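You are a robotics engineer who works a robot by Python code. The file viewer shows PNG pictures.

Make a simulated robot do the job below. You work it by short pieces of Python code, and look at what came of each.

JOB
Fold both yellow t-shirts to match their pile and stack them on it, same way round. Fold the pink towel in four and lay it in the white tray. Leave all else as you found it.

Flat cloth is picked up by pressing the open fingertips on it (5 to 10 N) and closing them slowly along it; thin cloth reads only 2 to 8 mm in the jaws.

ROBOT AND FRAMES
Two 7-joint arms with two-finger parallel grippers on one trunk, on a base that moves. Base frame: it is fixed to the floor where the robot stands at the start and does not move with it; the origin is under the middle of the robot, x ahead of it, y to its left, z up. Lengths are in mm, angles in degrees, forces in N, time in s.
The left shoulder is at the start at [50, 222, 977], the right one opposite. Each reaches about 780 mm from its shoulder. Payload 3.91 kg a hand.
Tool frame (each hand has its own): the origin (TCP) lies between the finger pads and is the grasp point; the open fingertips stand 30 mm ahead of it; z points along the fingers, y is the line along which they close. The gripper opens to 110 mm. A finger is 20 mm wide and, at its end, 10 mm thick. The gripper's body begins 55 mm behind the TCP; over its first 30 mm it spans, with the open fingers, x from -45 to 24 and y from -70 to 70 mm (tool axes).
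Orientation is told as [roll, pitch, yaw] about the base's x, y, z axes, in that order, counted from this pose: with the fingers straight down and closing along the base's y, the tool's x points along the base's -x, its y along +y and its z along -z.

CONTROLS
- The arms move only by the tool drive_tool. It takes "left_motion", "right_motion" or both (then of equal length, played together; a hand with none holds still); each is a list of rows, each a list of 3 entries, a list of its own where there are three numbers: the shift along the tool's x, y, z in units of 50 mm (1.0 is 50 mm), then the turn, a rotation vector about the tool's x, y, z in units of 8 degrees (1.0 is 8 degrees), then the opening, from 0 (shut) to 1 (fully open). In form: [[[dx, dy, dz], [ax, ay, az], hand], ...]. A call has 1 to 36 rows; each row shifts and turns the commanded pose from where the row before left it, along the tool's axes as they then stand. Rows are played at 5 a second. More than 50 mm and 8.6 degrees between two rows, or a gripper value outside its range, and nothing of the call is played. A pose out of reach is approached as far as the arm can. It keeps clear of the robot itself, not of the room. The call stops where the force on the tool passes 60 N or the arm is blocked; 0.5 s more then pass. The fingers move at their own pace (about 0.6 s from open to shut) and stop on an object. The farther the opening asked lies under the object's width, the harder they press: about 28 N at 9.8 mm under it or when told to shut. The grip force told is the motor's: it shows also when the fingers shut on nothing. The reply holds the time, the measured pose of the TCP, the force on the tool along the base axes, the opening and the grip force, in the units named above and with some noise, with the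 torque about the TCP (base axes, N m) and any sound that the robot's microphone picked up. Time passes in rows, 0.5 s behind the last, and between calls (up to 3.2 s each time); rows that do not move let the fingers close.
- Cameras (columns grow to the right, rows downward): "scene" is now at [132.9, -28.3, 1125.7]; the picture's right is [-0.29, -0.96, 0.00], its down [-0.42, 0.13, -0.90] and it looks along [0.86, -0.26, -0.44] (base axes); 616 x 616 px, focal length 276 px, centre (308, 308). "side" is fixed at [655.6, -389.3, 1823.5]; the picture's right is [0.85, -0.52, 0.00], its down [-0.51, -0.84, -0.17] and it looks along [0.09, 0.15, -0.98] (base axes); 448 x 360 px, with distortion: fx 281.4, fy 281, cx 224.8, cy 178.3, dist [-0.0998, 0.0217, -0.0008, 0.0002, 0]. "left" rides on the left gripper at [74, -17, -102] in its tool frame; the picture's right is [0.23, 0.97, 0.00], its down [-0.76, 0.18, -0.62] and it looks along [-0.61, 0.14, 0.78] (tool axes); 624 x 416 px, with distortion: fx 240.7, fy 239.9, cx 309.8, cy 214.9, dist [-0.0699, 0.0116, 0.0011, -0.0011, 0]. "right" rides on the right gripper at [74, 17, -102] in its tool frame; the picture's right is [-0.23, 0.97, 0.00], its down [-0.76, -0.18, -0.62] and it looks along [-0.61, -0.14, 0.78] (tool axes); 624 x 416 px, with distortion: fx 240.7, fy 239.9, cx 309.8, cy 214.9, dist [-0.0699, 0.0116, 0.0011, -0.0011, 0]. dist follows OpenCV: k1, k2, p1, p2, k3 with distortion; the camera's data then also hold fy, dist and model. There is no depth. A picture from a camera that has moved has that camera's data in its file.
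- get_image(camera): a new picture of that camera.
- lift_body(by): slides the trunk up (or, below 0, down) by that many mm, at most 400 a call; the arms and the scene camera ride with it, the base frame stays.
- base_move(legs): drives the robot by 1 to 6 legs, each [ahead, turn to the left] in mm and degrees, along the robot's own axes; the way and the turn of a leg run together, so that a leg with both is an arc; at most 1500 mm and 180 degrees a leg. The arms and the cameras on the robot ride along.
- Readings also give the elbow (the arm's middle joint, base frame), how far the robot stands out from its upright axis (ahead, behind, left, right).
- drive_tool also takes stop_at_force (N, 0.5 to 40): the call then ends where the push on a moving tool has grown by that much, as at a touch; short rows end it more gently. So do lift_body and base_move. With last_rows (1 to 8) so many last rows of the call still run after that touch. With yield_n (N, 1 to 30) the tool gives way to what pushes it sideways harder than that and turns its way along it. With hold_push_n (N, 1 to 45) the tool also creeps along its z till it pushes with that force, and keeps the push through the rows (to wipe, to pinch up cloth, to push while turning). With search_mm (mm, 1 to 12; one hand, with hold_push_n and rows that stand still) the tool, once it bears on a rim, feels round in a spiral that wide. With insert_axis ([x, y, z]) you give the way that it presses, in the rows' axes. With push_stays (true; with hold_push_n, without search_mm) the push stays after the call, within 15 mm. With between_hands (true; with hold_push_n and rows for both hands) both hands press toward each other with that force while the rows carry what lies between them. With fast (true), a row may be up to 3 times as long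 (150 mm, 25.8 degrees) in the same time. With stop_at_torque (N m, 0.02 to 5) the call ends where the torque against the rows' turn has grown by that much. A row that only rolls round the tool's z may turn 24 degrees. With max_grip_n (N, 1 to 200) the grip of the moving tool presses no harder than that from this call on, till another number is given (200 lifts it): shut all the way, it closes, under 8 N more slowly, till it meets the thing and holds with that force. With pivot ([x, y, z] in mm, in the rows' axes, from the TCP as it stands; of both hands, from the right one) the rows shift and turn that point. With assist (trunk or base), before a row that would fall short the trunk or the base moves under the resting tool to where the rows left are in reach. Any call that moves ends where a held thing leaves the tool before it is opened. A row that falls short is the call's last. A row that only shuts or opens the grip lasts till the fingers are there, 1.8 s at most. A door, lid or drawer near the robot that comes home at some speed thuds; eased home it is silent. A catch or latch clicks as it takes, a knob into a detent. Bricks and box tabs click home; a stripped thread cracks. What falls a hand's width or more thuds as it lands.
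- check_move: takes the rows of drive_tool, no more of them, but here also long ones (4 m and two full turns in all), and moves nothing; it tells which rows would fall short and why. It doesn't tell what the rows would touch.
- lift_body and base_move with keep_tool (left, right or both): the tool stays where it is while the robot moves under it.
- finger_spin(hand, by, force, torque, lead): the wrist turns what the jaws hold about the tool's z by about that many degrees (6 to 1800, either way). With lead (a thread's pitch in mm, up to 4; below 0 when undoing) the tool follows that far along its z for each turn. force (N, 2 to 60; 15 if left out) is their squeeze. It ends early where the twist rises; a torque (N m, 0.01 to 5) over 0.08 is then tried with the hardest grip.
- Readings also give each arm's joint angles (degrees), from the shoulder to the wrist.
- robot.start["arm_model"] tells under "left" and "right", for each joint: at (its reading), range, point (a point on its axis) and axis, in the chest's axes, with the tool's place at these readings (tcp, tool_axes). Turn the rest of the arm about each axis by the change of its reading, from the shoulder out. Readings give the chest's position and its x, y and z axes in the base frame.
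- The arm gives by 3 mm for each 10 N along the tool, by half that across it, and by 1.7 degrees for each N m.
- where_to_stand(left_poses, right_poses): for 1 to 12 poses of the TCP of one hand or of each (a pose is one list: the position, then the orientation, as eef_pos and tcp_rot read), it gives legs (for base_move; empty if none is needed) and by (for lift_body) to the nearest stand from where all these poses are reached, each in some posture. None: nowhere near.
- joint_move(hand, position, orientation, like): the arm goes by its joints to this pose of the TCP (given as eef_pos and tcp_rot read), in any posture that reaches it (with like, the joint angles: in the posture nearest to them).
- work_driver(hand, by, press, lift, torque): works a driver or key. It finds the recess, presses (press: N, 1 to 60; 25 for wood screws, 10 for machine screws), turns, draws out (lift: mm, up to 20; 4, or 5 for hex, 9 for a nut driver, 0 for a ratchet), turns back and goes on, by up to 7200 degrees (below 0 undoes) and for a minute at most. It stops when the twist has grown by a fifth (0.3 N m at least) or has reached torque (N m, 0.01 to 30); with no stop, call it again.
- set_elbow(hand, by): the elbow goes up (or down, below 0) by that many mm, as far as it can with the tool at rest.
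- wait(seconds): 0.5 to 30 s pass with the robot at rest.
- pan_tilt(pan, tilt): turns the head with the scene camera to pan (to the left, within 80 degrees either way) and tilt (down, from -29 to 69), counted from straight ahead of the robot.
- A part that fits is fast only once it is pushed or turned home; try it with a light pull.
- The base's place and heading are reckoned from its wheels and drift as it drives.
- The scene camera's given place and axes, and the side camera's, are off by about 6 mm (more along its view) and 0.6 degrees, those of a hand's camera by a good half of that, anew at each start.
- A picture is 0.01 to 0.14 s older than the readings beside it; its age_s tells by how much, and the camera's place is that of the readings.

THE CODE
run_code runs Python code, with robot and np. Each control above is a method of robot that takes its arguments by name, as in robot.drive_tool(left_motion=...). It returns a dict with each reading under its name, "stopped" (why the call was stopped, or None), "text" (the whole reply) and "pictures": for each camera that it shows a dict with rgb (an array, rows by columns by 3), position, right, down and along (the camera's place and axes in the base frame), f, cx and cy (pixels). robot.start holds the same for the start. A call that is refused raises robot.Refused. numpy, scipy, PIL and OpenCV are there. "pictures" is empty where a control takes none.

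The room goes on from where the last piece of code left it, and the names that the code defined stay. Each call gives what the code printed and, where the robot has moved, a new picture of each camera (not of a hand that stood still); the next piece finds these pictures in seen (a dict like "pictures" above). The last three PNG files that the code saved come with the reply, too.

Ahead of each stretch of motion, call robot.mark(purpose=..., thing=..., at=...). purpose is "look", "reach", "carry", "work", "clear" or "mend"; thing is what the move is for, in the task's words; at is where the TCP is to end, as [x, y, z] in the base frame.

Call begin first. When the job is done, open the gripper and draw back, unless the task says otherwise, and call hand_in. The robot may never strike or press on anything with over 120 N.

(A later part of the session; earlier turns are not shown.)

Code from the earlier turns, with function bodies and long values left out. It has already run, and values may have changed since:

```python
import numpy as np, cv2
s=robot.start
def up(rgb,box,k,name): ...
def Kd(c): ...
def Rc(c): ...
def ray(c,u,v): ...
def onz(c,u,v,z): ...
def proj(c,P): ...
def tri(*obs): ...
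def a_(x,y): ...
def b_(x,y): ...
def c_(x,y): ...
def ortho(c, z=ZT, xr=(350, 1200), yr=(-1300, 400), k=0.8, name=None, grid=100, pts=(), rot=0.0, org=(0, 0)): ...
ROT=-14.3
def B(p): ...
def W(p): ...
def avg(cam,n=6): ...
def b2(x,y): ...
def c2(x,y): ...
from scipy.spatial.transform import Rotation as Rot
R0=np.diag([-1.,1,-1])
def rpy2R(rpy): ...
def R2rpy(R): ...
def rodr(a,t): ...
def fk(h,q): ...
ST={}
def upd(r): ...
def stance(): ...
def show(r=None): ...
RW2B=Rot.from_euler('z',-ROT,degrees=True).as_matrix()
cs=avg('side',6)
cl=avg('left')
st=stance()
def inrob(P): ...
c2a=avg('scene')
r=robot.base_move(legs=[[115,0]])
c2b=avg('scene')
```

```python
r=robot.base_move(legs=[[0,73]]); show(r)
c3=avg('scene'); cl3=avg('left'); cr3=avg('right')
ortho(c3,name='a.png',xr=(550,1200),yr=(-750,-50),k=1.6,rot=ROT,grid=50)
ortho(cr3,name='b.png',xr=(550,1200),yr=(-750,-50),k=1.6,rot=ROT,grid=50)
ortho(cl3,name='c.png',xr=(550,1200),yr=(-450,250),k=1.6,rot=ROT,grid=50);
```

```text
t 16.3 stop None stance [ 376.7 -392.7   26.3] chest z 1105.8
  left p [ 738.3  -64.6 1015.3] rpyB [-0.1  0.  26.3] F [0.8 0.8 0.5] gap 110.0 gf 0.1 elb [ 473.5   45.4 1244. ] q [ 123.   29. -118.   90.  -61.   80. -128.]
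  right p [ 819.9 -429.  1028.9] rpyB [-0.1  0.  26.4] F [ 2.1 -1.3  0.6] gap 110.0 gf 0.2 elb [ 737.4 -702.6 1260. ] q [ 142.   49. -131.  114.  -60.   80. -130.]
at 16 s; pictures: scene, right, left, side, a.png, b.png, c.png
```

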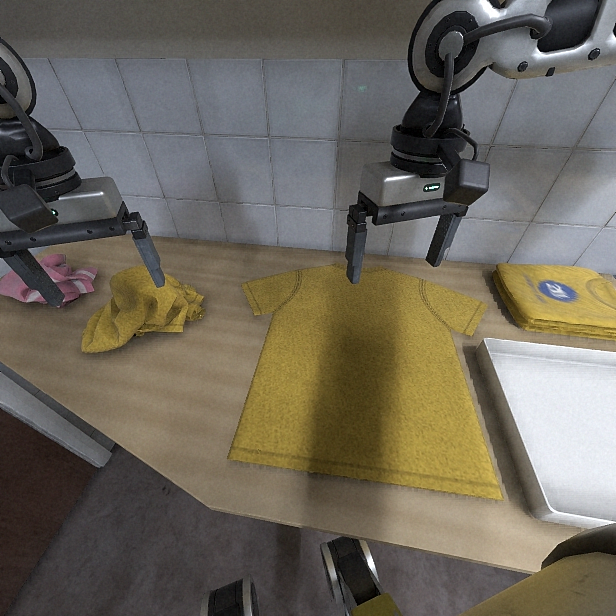

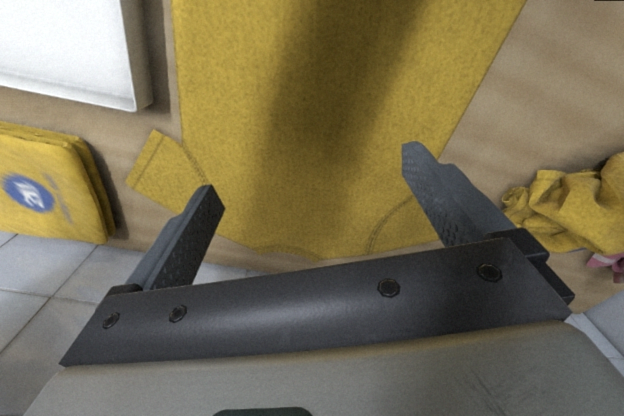

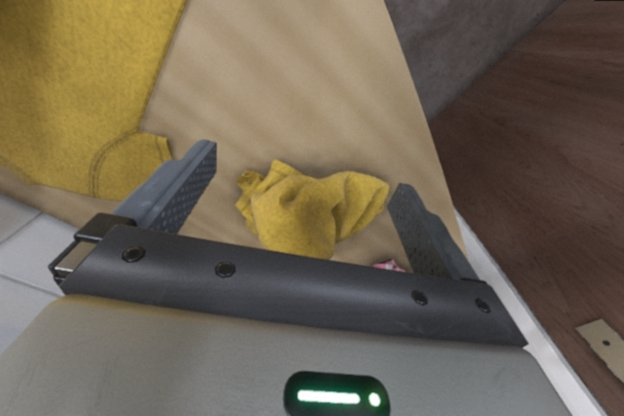

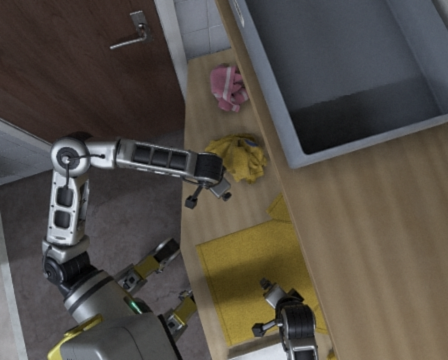

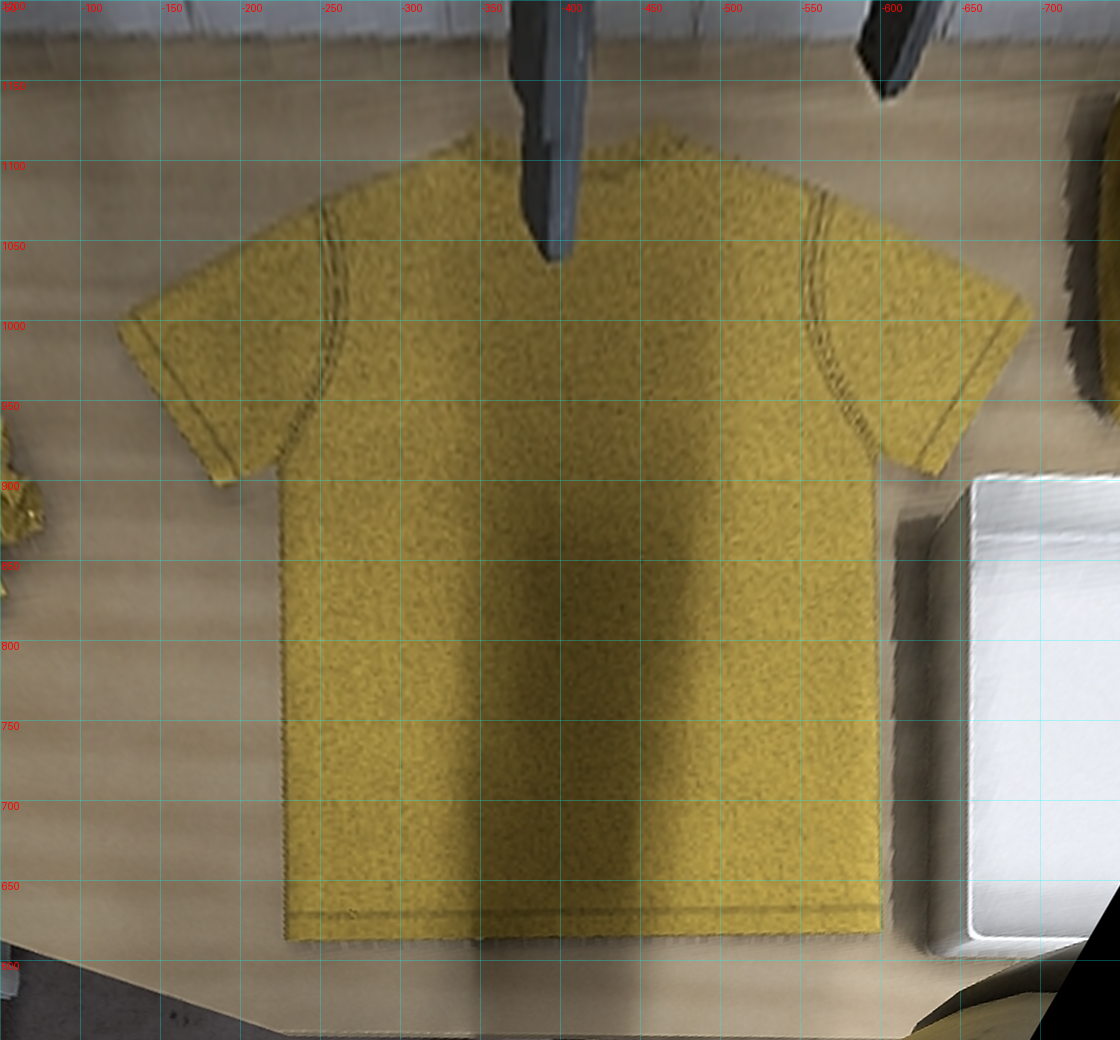

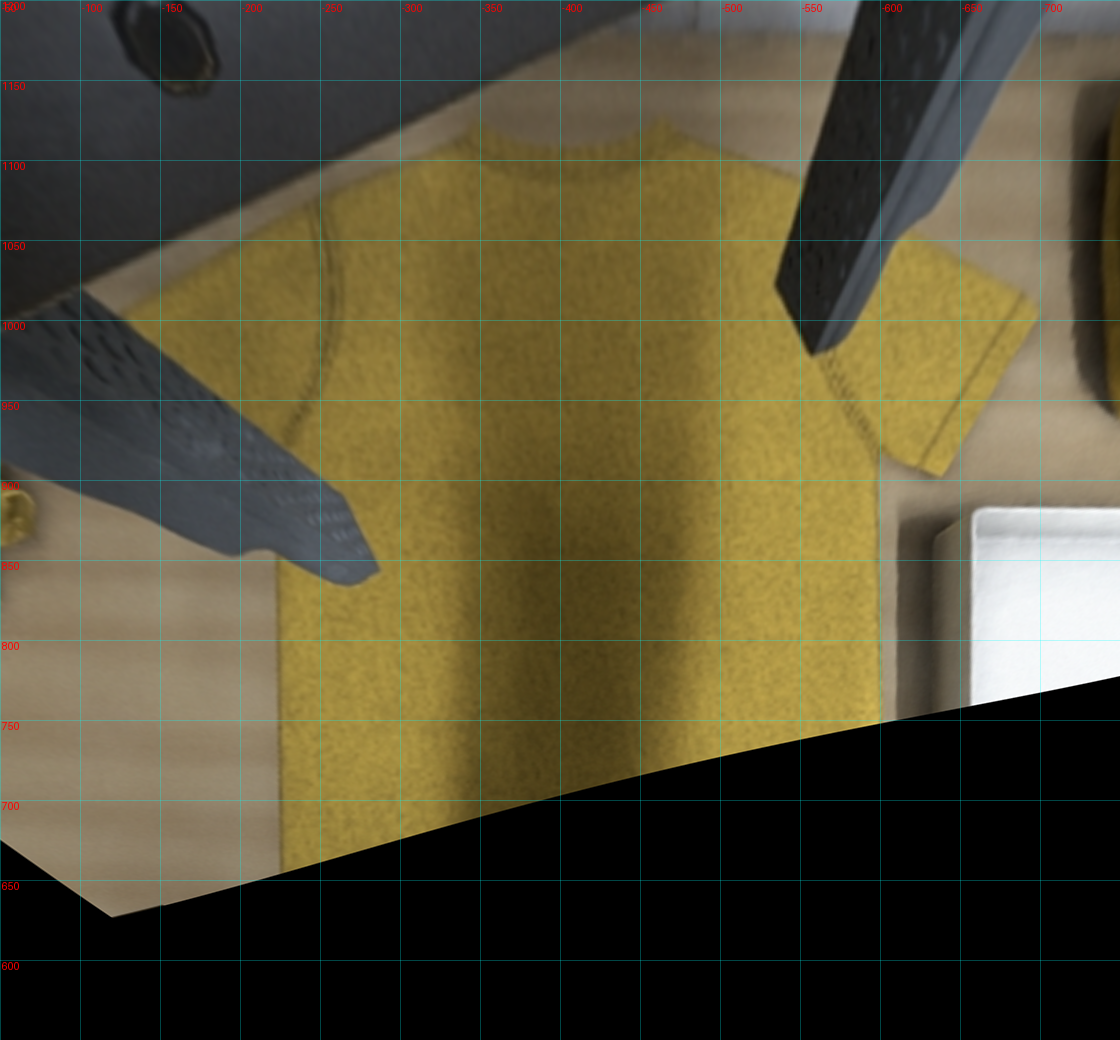

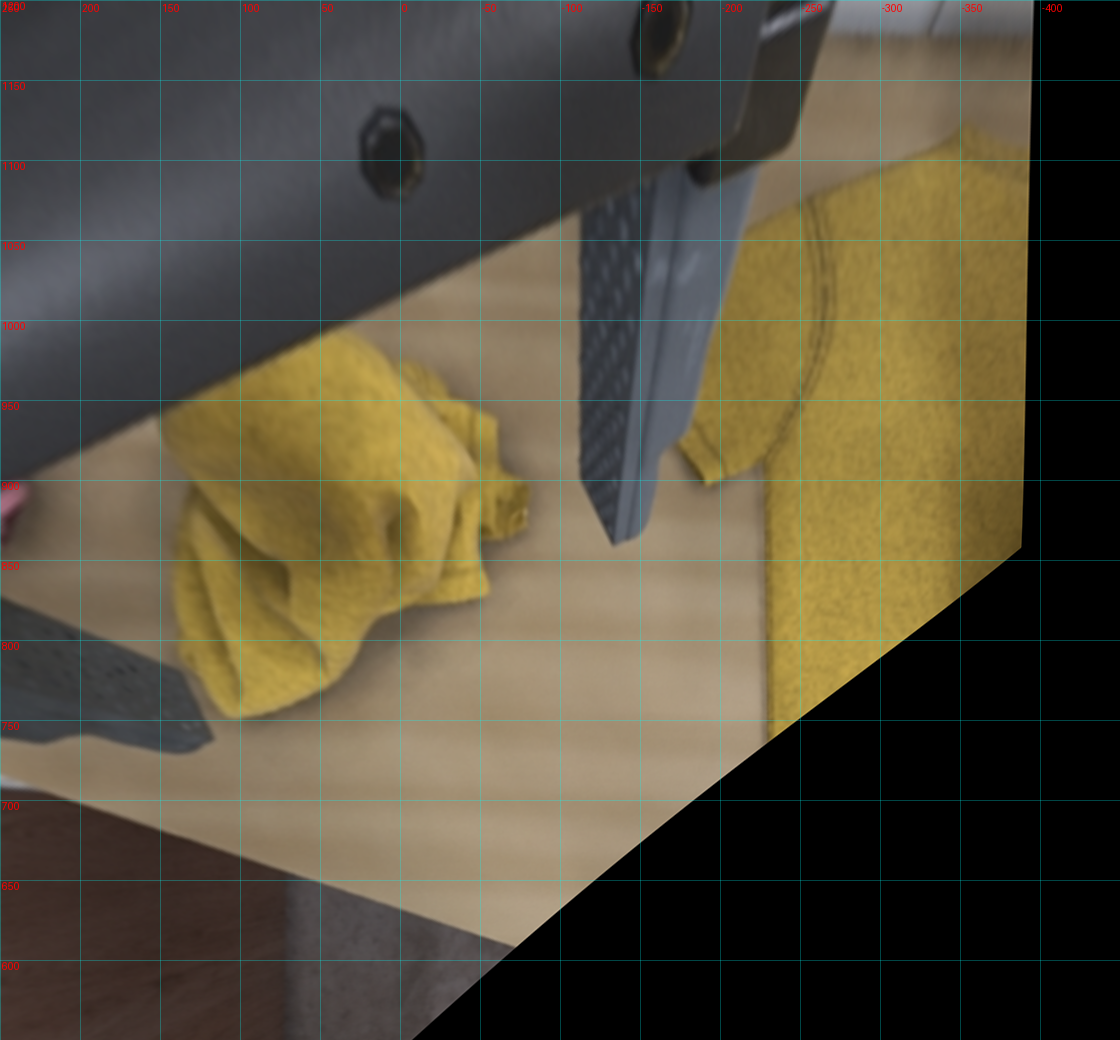

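```python
from scipy.interpolate import PchipInterpolator
from scipy.spatial.transform import Slerp
def RX(a): return Rot.from_euler('x',a,degrees=True).as_matrix()
def RY(a): return Rot.from_euler('y',a,degrees=True).as_matrix()
def RZ(a): return Rot.from_euler('z',a,degrees=True).as_matrix()
def ori(yaw=0,tilt=0,roll=0): return RZ(yaw)@RX(roll)@RY(-tilt)@R0   # bench frame
GO={'left':110.,'right':110.}   # commanded opening, mm
def cur(h):
    R=RW2B@rpy2R(ST[h+'_tcp_rot']); p=B(ST[h+'_eef_pos']); return p+30*R[:,2],R,GO[h]   # fingertip centre
def dense(start,wps,m=40):
    P=np.array([start[0]]+[np.array(w[0],float) for w in wps]); Rs=[start[1]]; G=[start[2]]
    for w in wps:
        Rs.append(Rs[-1] if len(w)<2 or w[1] is None else w[1]); G.append(G[-1] if len(w)<3 or w[2] is None else w[2])
    k=np.arange(len(P)); u=np.linspace(0,k[-1],m*k[-1]+1)
    return (PchipInterpolator(k,P)(u) if len(P)>2 else P[0]+np.outer(u,P[1]-P[0])), Slerp(k,Rot.from_matrix(Rs))(u).as_matrix(), np.interp(u,k,G)
def plan(L=None,R=None,v=32,w=6.5,g=25,n=None,start=None,ease=True):
    D={h:dense(start[h] if start else cur(h),wp) for h,wp in (('left',L),('right',R)) if wp}
    cost=0
    for h,(P,Rs,G) in D.items():
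        T=P-30*Rs[:,:,2]
        dp=np.maximum(np.linalg.norm(np.diff(P,axis=0),axis=1),np.linalg.norm(np.diff(T,axis=0),axis=1))/v
        da=np.degrees((Rot.from_matrix(Rs[:-1]).inv()*Rot.from_matrix(Rs[1:])).magnitude())/w
        cost=np.maximum(cost,np.maximum(np.maximum(dp,da),np.abs(np.diff(G))/g))
    S=np.r_[0,np.cumsum(cost+1e-9)]
    N=n or max(1,int(np.ceil(S[-1]+(1 if ease and S[-1]>1.5 else 0))))
    wt=np.ones(N)
    if ease and N>=3: wt[0]=wt[-1]=.5
    t=np.cumsum(wt)/wt.sum()*S[-1]; idx=np.interp(t,S,np.arange(len(S)))
    out={}
    for h,(P,Rs,G) in D.items():
        k=np.arange(len(P)); Pi=np.stack([np.interp(idx,k,P[:,j]) for j in range(3)],1); Ri=Slerp(k,Rot.from_matrix(Rs))(np.clip(idx,0,k[-1])).as_matrix(); Gi=np.interp(idx,k,G)
        out[h]=[(P[0],Rs[0],G[0])]+list(zip(Pi,Ri,Gi))
    return out
def torows(seq):
    rows=[]
    for (p0,Ra,_),(p1,Rb,g) in zip(seq[:-1],seq[1:]):
        d=Ra.T@((p1-30*Rb[:,2])-(p0-30*Ra[:,2])); a=Rot.from_matrix(Ra.T@Rb).as_rotvec(degrees=True)
        rows.append([(d/50).tolist(),(a/8).tolist(),float(np.clip(g/110,0,1))])
    return rows
def run(pl,hold=0,**kw):
    rows={h:torows(q)+[[[0,0,0],[0,0,0],float(np.clip(q[-1][2]/110,0,1))]]*hold for h,q in pl.items()}
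    N=len(next(iter(rows.values())))
    for i in range(0,N,36):
        r=robot.drive_tool(**{h+'_motion':x[i:i+36] for h,x in rows.items()},**kw); upd(r)
        if r['stopped']: break
    for h,q in pl.items(): GO[h]=q[-1][2]
    show()
    for h,q in pl.items():
        p,R,_=cur(h); print('  tip',h,p,'err',p-q[-1][0],'ang',round(np.degrees(Rot.from_matrix(R.T@q[-1][1]).magnitude()),1),'rows',N)
    extra=[l for l in r['text'].split('\n') if l.split(':')[0] not in s]
    if extra: print(extra)
    return r
def move(L=None,R=None,v=32,w=6.5,g=25,n=None,hold=0,ease=True,**kw): return run(plan(L,R,v,w,g,n,ease=ease),hold=hold,**kw)
def check(L=None,R=None):
    a={}
    for h,wp in (('left',L),('right',R)):
        if wp:
            seq=[cur(h)]
            for w_ in wp: seq.append((np.array(w_[0],float),seq[-1][1] if len(w_)<2 or w_[1] is None else w_[1],seq[-1][2] if len(w_)<3 or w_[2] is None else w_[2]))
            a[h+'_motion']=torows(seq)
    r=robot.check_move(**a); print(r['text']); return r
def mark(p,t,tip,R=None):
    robot.mark(purpose=p,thing=t,at=W(np.array(tip,float)-30*(R[:,2] if R is not None else np.array([0,0,-1.]))).round(0).tolist())
Lw=[([640,-254,825],ori(0),40),([640,-254,799],),([640,-274,799],None,0),([640,-310,840],ori(0,0,10)),([640,-352,815],ori(0,0,28))]
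Rw=[([962,-176,828],ori(0,20),40),([962,-176,802],),([962,-196,802],None,0),([962,-308,900],ori(0,20,15)),([962,-424,818],ori(0,15,40))]
r=check(Lw,Rw); print(r.keys())
```

```text
every row is in reach
dict_keys(['stopped', 'text', 'every row is in reach', 'pictures'])
at 16 s; pictures: scene, side
```

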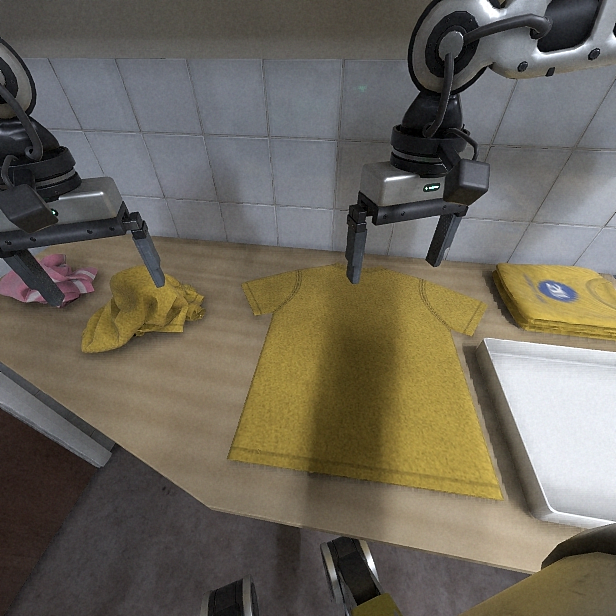

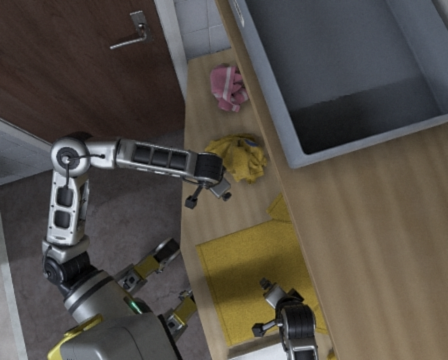

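```python
mark("reach","flat yellow t-shirt, left edge and sleeve",[638,-254,812])
r=move(L=[([660,-215,900],ori(8),60),([638,-254,812],ori(0),40)],R=[([930,-235,905],ori(6,15),60),([968,-175,815],ori(0,20),40)])
```

```text
t 19.4 stop None stance [ 376.7 -392.7   26.3] chest z 1105.6
  left p [ 637.5 -254.1  841.1] rpyB [0. 0. 0.] F [1.3 0.4 0.8] gap 39.5 gf 0.0 elb [ 567.9  -29.6 1199. ] q [ 110.    7. -123.  118.  -85.   54. -102.]
  right p [ 956.5 -174.9  843.4] rpyB [  0.1 -20.    0.2] F [ 3.  -0.2  2.6] gap 39.7 gf 0.1 elb [ 778.3 -421.8 1120. ] q [  95.   -0. -124.   49.  -83.   62. -102.]
  tip left [ 637.5 -254.1  811.1] err [-0.5 -0.1 -0.9] ang 0.0 rows 13
  tip right [ 966.8 -174.8  815.2] err [-1.2  0.2  0.2] ang 0.3 rows 13
["left joints allow a turn about the tool's z of: [70.0, -300.0]", "right joints allow a turn about the tool's z of: [280.0, -70.0]"]
at 19 s; pictures: scene, right, left, side
```

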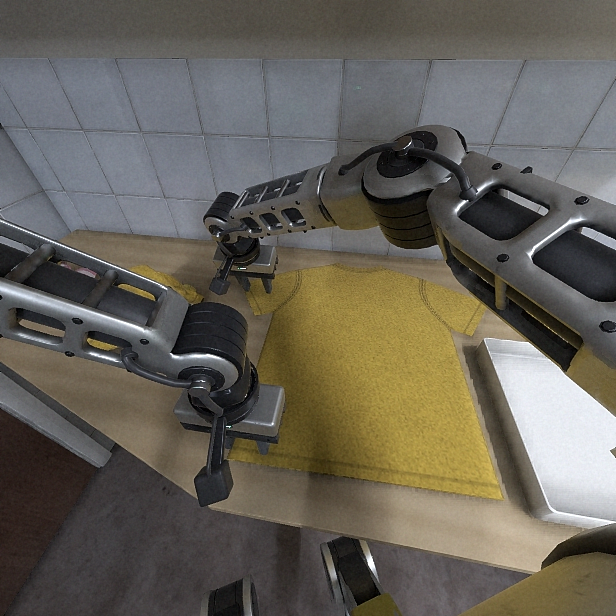

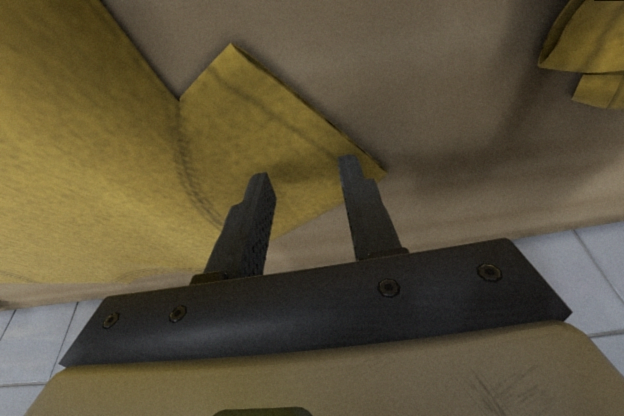

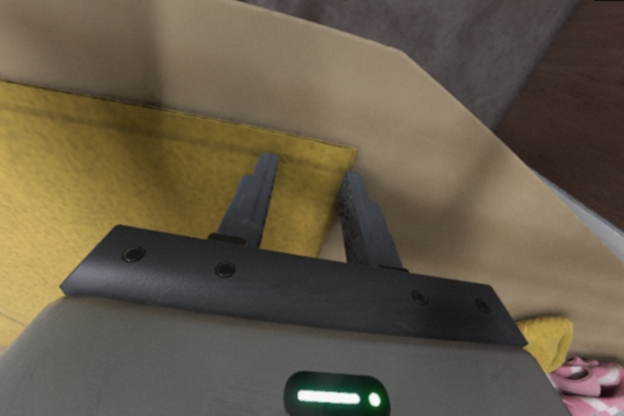

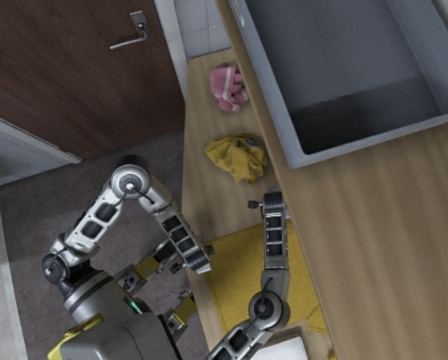

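```python
def tips(h,z=None):
    p,R,g=cur(h); g=ST[h+'_finger_gap']; o=[]
    for sy in (g/2,g/2+10,-g/2,-g/2-10):
        for sx in (10,-10): o.append(p+R[:,0]*sx+R[:,1]*sy)
    return np.array(o)
def hview(h,name,z=799,half=90,k=4,c=None):
    c=c or avg(h,3); p=cur(h)[0]
    x0,y0=int(round(p[0],-1)),int(round(p[1],-1))
    ortho(c,z=z,name=name,xr=(x0-half,x0+half),yr=(y0-half,y0+half),k=k,rot=ROT,grid=20,pts=tips(h)); return c
hview('left','a.png');hview('right','b.png')
print(B(onz(seen['left'],357,149,799)),B(onz(seen['right'],232,43,799)),B(onz(seen['right'],387,174,799)))
for h in ('left','right'): print(proj(seen[h],W(tips(h))))
```

```text
[ 616.3 -227.3  799. ] [ 889.5 -190.9  799. ] [ 995.9 -122.2  799. ]
[[343.2 171. ]
 [333.9 197. ]
 [358.4 174.3]
 [348.1 199.9]
 [279.6 157.4]
 [274.8 185.5]
 [262.8 153.9]
 [259.3 182.5]]
[[340.2 158.8]
 [345.  186.9]
 [357.1 155.3]
 [360.6 183.9]
 [275.9 172.3]
 [285.2 198.5]
 [260.4 175.6]
 [270.8 201.3]]
at 19 s; pictures: a.png, b.png
```

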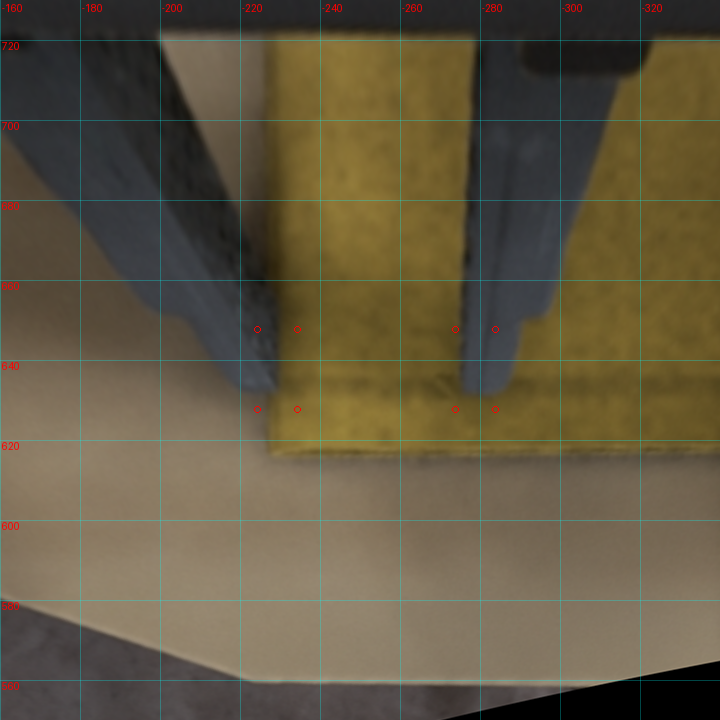

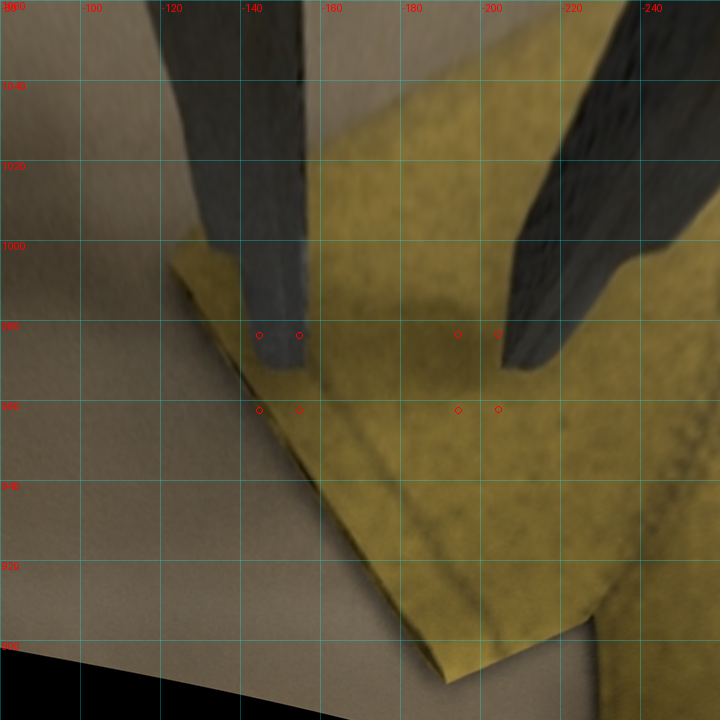

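```python
mark("work","flat yellow t-shirt, pinch left edge",[638,-274,799])
pl_,pr_=cur('left')[0],cur('right')[0]
r=move(L=[(pl_+[-2,0,-8],)],R=[(pr_+[-2,0,-8],)],n=2,hold=5,hold_push_n=7)
print(r['text'])
```

```text
t 20.9 stop None stance [ 376.7 -392.7   26.3] chest z 1105.6
  left p [ 636.1 -254.2  832.2] rpyB [-0.2 -0.1  0.1] F [2.3 2.2 6.5] gap 39.5 gf 0.1 elb [ 570.1  -30.1 1193. ] q [ 109.    6. -124.  118.  -86.   53. -101.]
  right p [ 955.8 -174.5  833.9] rpyB [  0.1 -20.1   0.2] F [0.5 0.4 6.1] gap 39.7 gf 0.0 elb [ 776.8 -420.1 1114. ] q [  94.   -1. -125.   49.  -84.   61. -102.]
  tip left [ 636.1 -254.3  802.2] err [ 0.6 -0.2 -0.9] ang 0.2 rows 7
  tip right [ 966.1 -174.4  805.7] err [ 1.3  0.3 -1.5] ang 0.1 rows 7
['left_mean force: [2.57, 1.45, 8.02]', 'right_mean force: [1.38, 0.71, 4.37]', "left joints allow a turn about the tool's z of: [70.0, -300.0]", "right joints allow a turn about the tool's z of: [270.0, -70.0]"]
time_s: 20.9
left_eef_pos: [553.6, -403.4, 832.2]
left_tcp_rot: [-0.2, -0.1, -14.2]
left_ft_force: [2.8, 1.6, 6.5]
left_mean force: [2.57, 1.45, 8.02]
left_wrist_torque: [-0.22, 0.14, -0.1]
left_finger_gap: 39.5
left_finger_force: 0.1
left_joint angles: [109.2, 6.4, -124.2, 118.3, -86.5, 53.2, -101.4]
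left_elbow: [545.0, -170.0, 1193.0]
right_eef_pos: [883.1, -405.2, 833.9]
right_tcp_rot: [0.1, -20.1, -14.1]
right_ft_force: [0.6, 0.3, 6.1]
right_mean force: [1.38, 0.71, 4.37]
right_wrist_torque: [0.06, 0.06, -0.04]
right_finger_gap: 39.7
right_finger_force: 0.0
right_joint angles: [93.8, -0.6, -124.8, 48.7, -83.8, 61.4, -102.0]
right_elbow: [649.0, -599.0, 1114.0]
left joints allow a turn about the tool's z of: [70.0, -300.0]
right joints allow a turn about the tool's z of: [270.0, -70.0]
trunk travel left (down, up): [-348.0, 135.0]
robot x, y, heading: [268.0, -473.6, 12.0]
stands out: [650.0, 290.0, 310.0, 290.0]
chest position: [266.9, -473.4, 1105.6]
chest axes: [[0.9781, 0.2083, 0.0005], [-0.2083, 0.9781, -0.0001], [-0.0005, -0.0001, 1.0]]
head pan, tilt: [-17.9, 44.1]
at 21 s; pictures: scene, right, left, side
```

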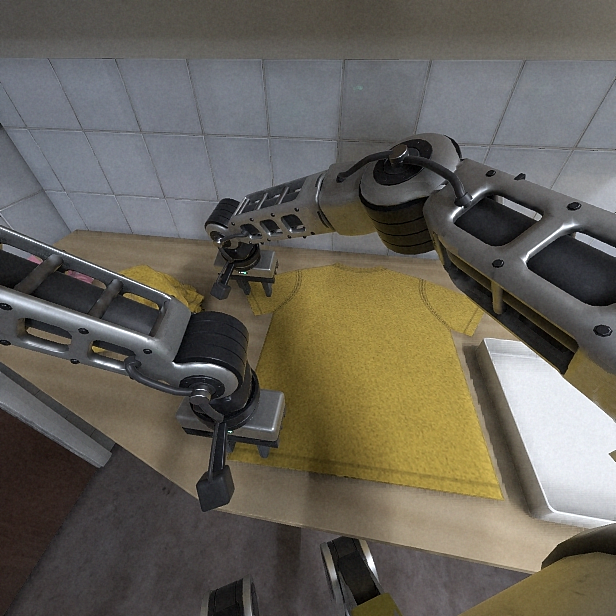

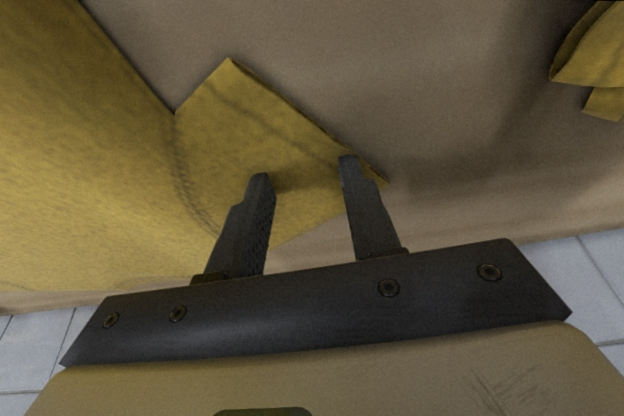

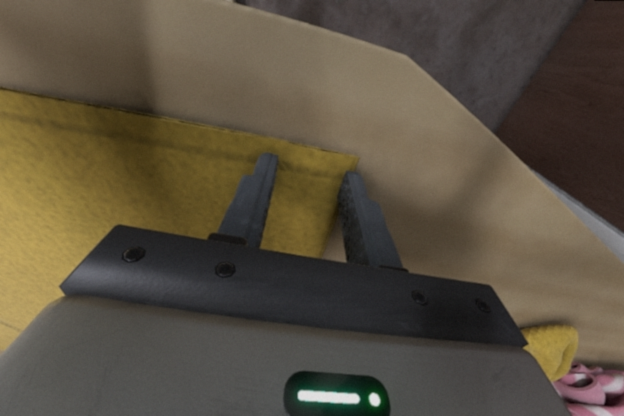

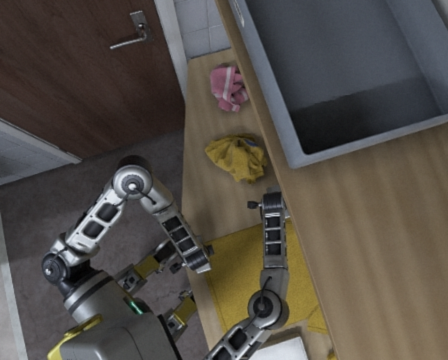

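```python
pl_,pr_=cur('left')[0],cur('right')[0]
r=move(L=[(pl_+[0,-16,0],None,0)],R=[(pr_+[0,-16,0],None,0)],n=8,ease=False,hold=2,hold_push_n=7)
up(avg('left',2)['rgb'],(200,80,440,260),4,'a.png');up(avg('right',2)['rgb'],(160,40,440,260),4,'b.png')
```

```text
t 24.4 stop None stance [ 376.7 -392.7   26.3] chest z 1105.7
  left p [ 636.1 -269.3  832.3] rpyB [ 0.2 -0.2 -0. ] F [0.4 3.7 7.9] gap 5.5 gf 2.9 elb [ 577.4  -42.7 1191. ] q [ 109.    4. -123.  117.  -86.   54. -100.]
  right p [ 956.8 -189.3  833.7] rpyB [  0.5 -20.2   0.1] F [3.5 1.8 7.3] gap 2.9 gf 27.9 elb [ 784.9 -435.5 1122. ] q [  95.    3. -126.   54.  -85.   60. -100.]
  tip left [ 636.2 -269.2  802.3] err [0.1 1.1 0.1] ang 0.4 rows 10
  tip right [ 967.2 -189.1  805.5] err [ 1.   1.4 -0.2] ang 0.4 rows 10
['left_mean force: [1.83, 3.01, 6.74]', 'right_mean force: [3.34, 1.14, 7.78]', "left joints allow a turn about the tool's z of: [70.0, -290.0]", "right joints allow a turn about the tool's z of: [270.0, -70.0]"]
at 24 s; pictures: scene, right, left, side, a.png, b.png
```

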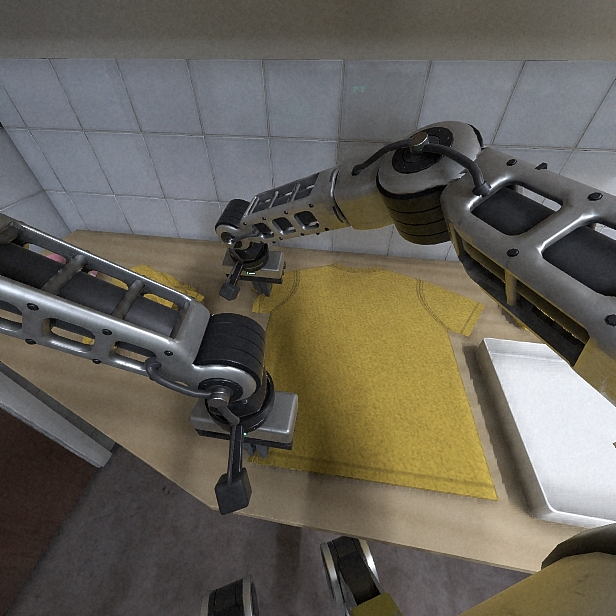

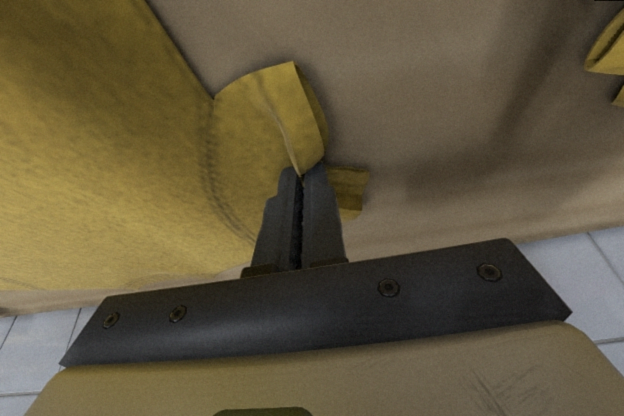

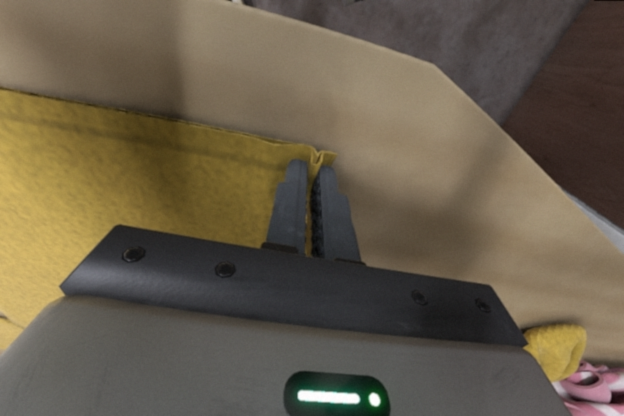

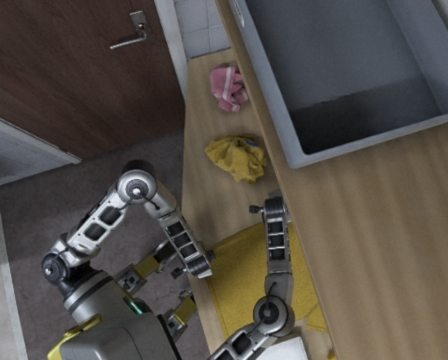

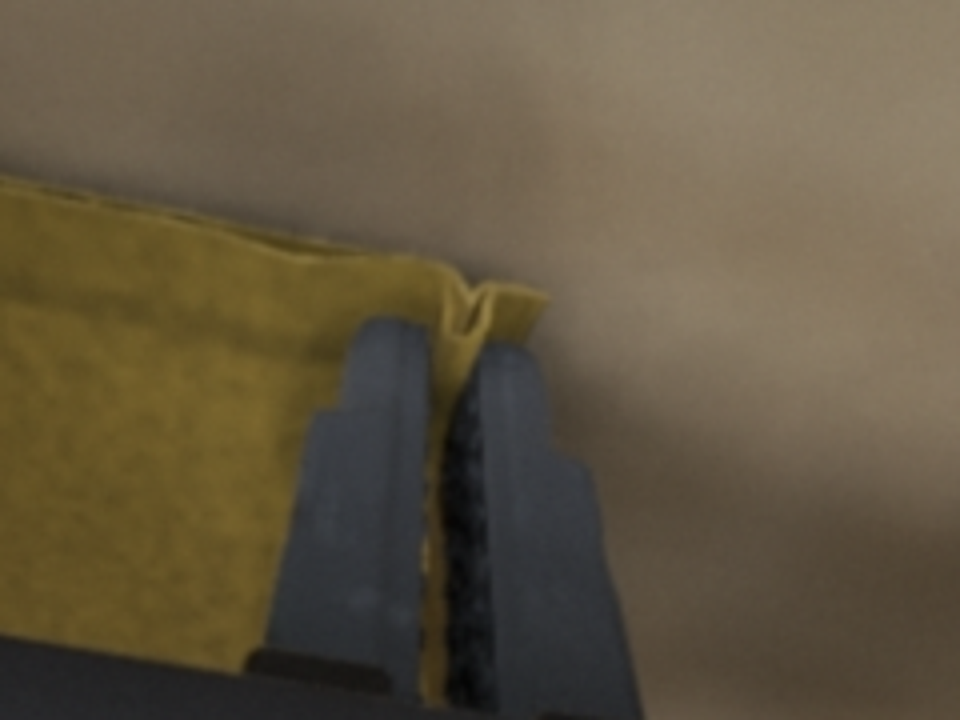

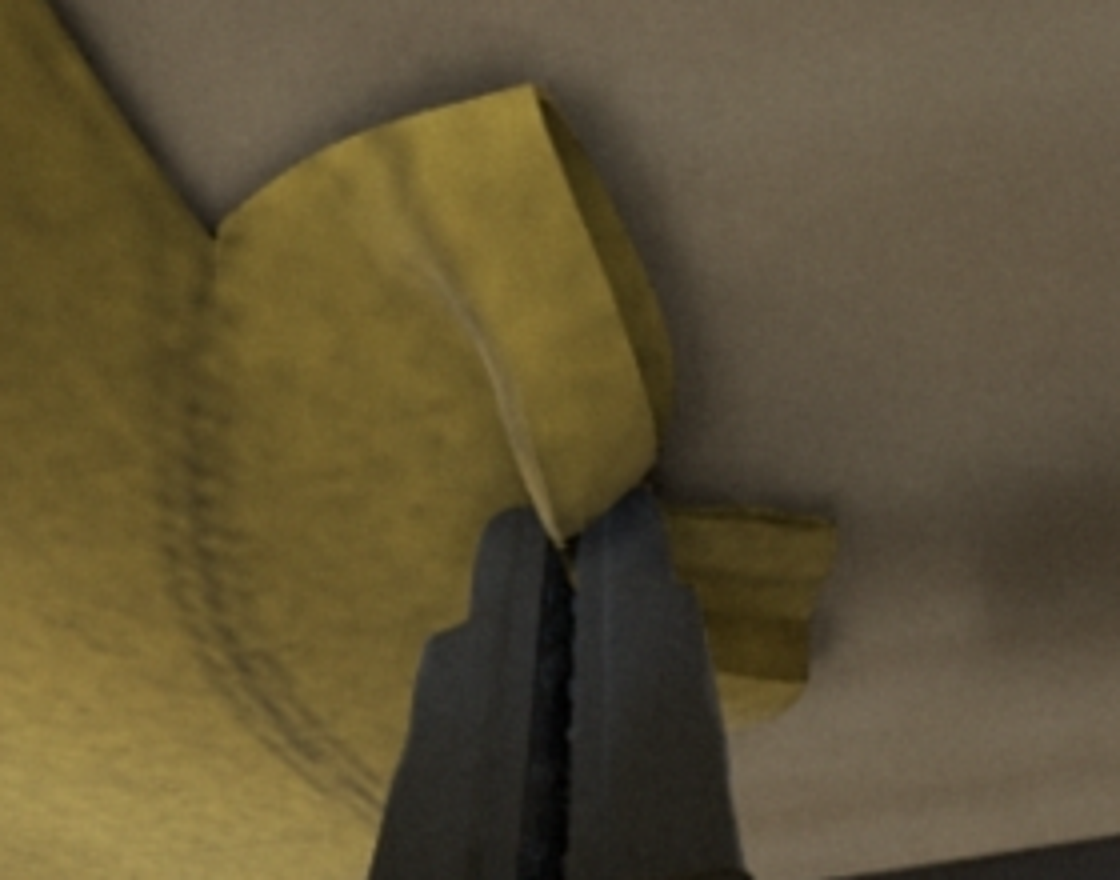

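```python
mark("work","flat yellow t-shirt, fold left side in",[636,-344,816])
r=move(L=[([636,-275,824],ori(0,0,0)),([636,-300,838],ori(0,0,8)),([636,-322,834],ori(0,0,16))],
       R=[([967,-215,865],ori(0,20,3)),([967,-290,905],ori(0,20,12)),([967,-360,885],ori(0,19,25))],v=22)
c=avg('scene',3); ortho(c,name='a.png',xr=(550,1200),yr=(-750,-50),k=1.6,rot=ROT,grid=50);
```

```text
t 27.2 stop None stance [ 376.7 -392.7   26.3] chest z 1105.9
  left p [ 635.9 -330.4  861. ] rpyB [15.9  0.3  0.1] F [ 1.2  2.3 -0.3] gap 3.6 gf 28.1 elb [ 602.4 -144.7 1204. ] q [ 112.  -16. -115.  106.  -76.   71.  -93.]
  right p [ 957.  -372.2  908.4] rpyB [ 25.7 -17.   -8.5] F [0.8 0.8 0.4] gap 2.9 gf 27.7 elb [ 783.2 -696.1 1162. ] q [ 111.   54. -124.  103.  -96.   43.  -97.]
  tip left [ 635.7 -322.2  832.1] err [-0.3 -0.2 -1.9] ang 0.3 rows 12
  tip right [ 966.7 -360.5  882.5] err [-0.3 -0.5 -2.5] ang 0.7 rows 12
["left joints allow a turn about the tool's z of: [80.0, -100.0]", "right joints allow a turn about the tool's z of: [270.0, -70.0]"]
at 27 s; pictures: scene, right, left, side, a.png
```

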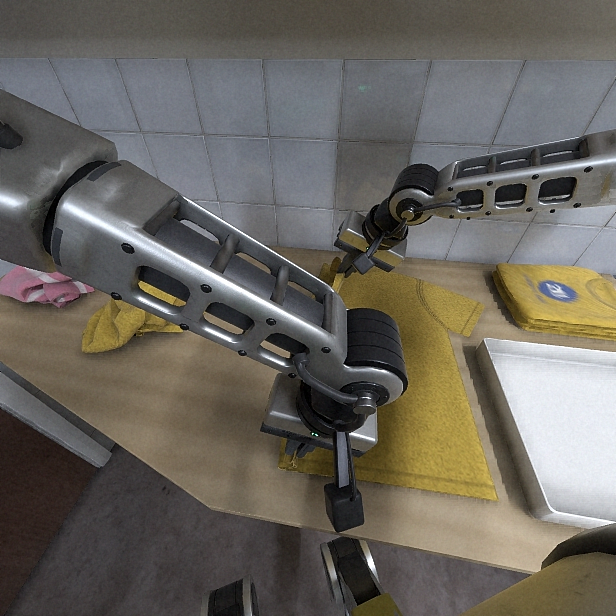

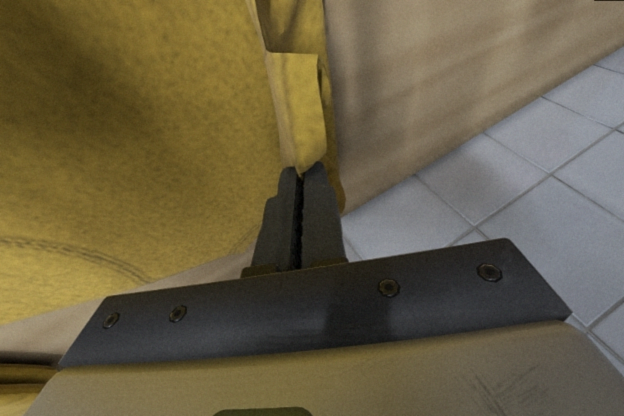

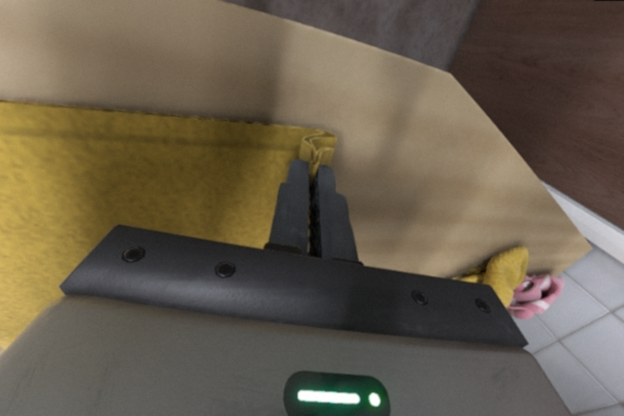

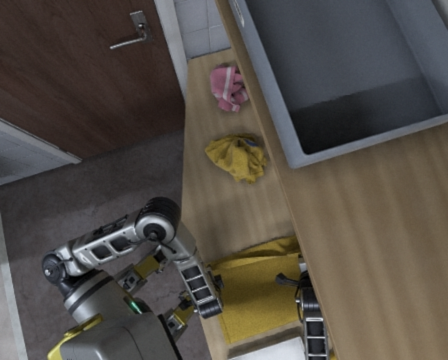

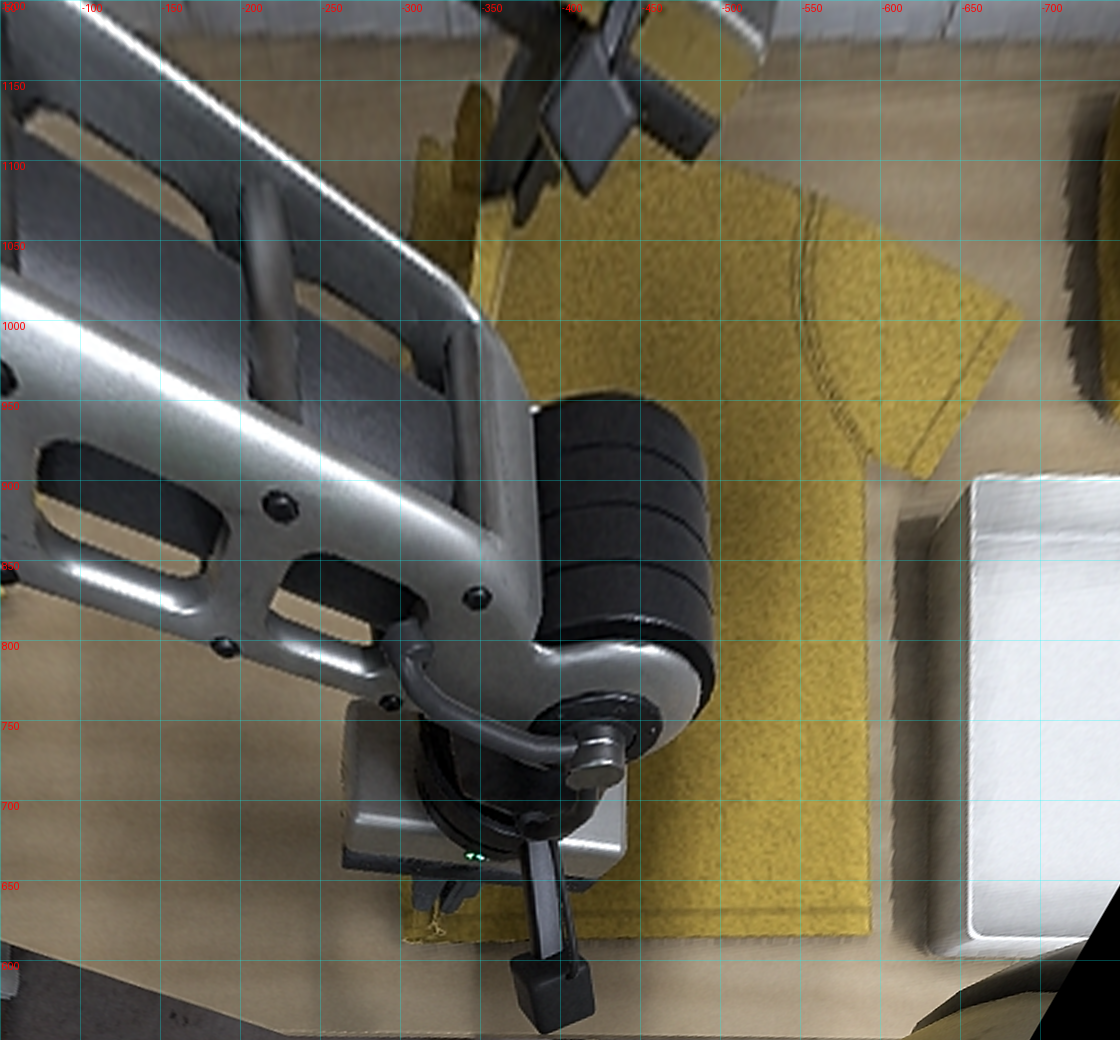

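```python
r=move(L=[([636,-336,826],ori(0,0,22)),([636,-345,816],ori(0,0,27))],
       R=[([967,-396,855],ori(0,17,33)),([967,-416,823],ori(0,15,40))],v=22)
c=avg('scene',3); ortho(c,name='a.png',xr=(550,1200),yr=(-750,-50),k=1.6,rot=ROT,grid=50);
c=avg('side',3); ortho(c,name='b.png',xr=(550,1000),yr=(-750,-50),k=1.6,rot=ROT,grid=50);
```

```text
t 29.1 stop None stance [ 376.7 -392.7   26.3] chest z 1106.5
  left p [ 635.7 -358.3  841.9] rpyB [27.1 -0.2  0. ] F [0.6 2.1 0.8] gap 3.6 gf 28.0 elb [ 620.7 -176.1 1115. ] q [  93.  -24. -110.   95.  -88.   96.  -89.]
  right p [ 960.3 -435.   844.5] rpyB [ 41.2 -11.5  -9.7] F [-0.8 -2.9  1.3] gap 2.7 gf 28.2 elb [ 750.5 -758.  1109. ] q [  96.   69. -121.   99.  -73.   24. -133.]
  tip left [ 635.8 -344.6  815.2] err [-0.2  0.4 -0.8] ang 0.2 rows 6
  tip right [ 968.1 -416.3  822.4] err [ 1.1 -0.3 -0.6] ang 0.3 rows 6
["left joints allow a turn about the tool's z of: [80.0, -260.0]", "right joints allow a turn about the tool's z of: [320.0, -40.0]"]
at 30 s; pictures: scene, right, left, side, a.png, b.png
```

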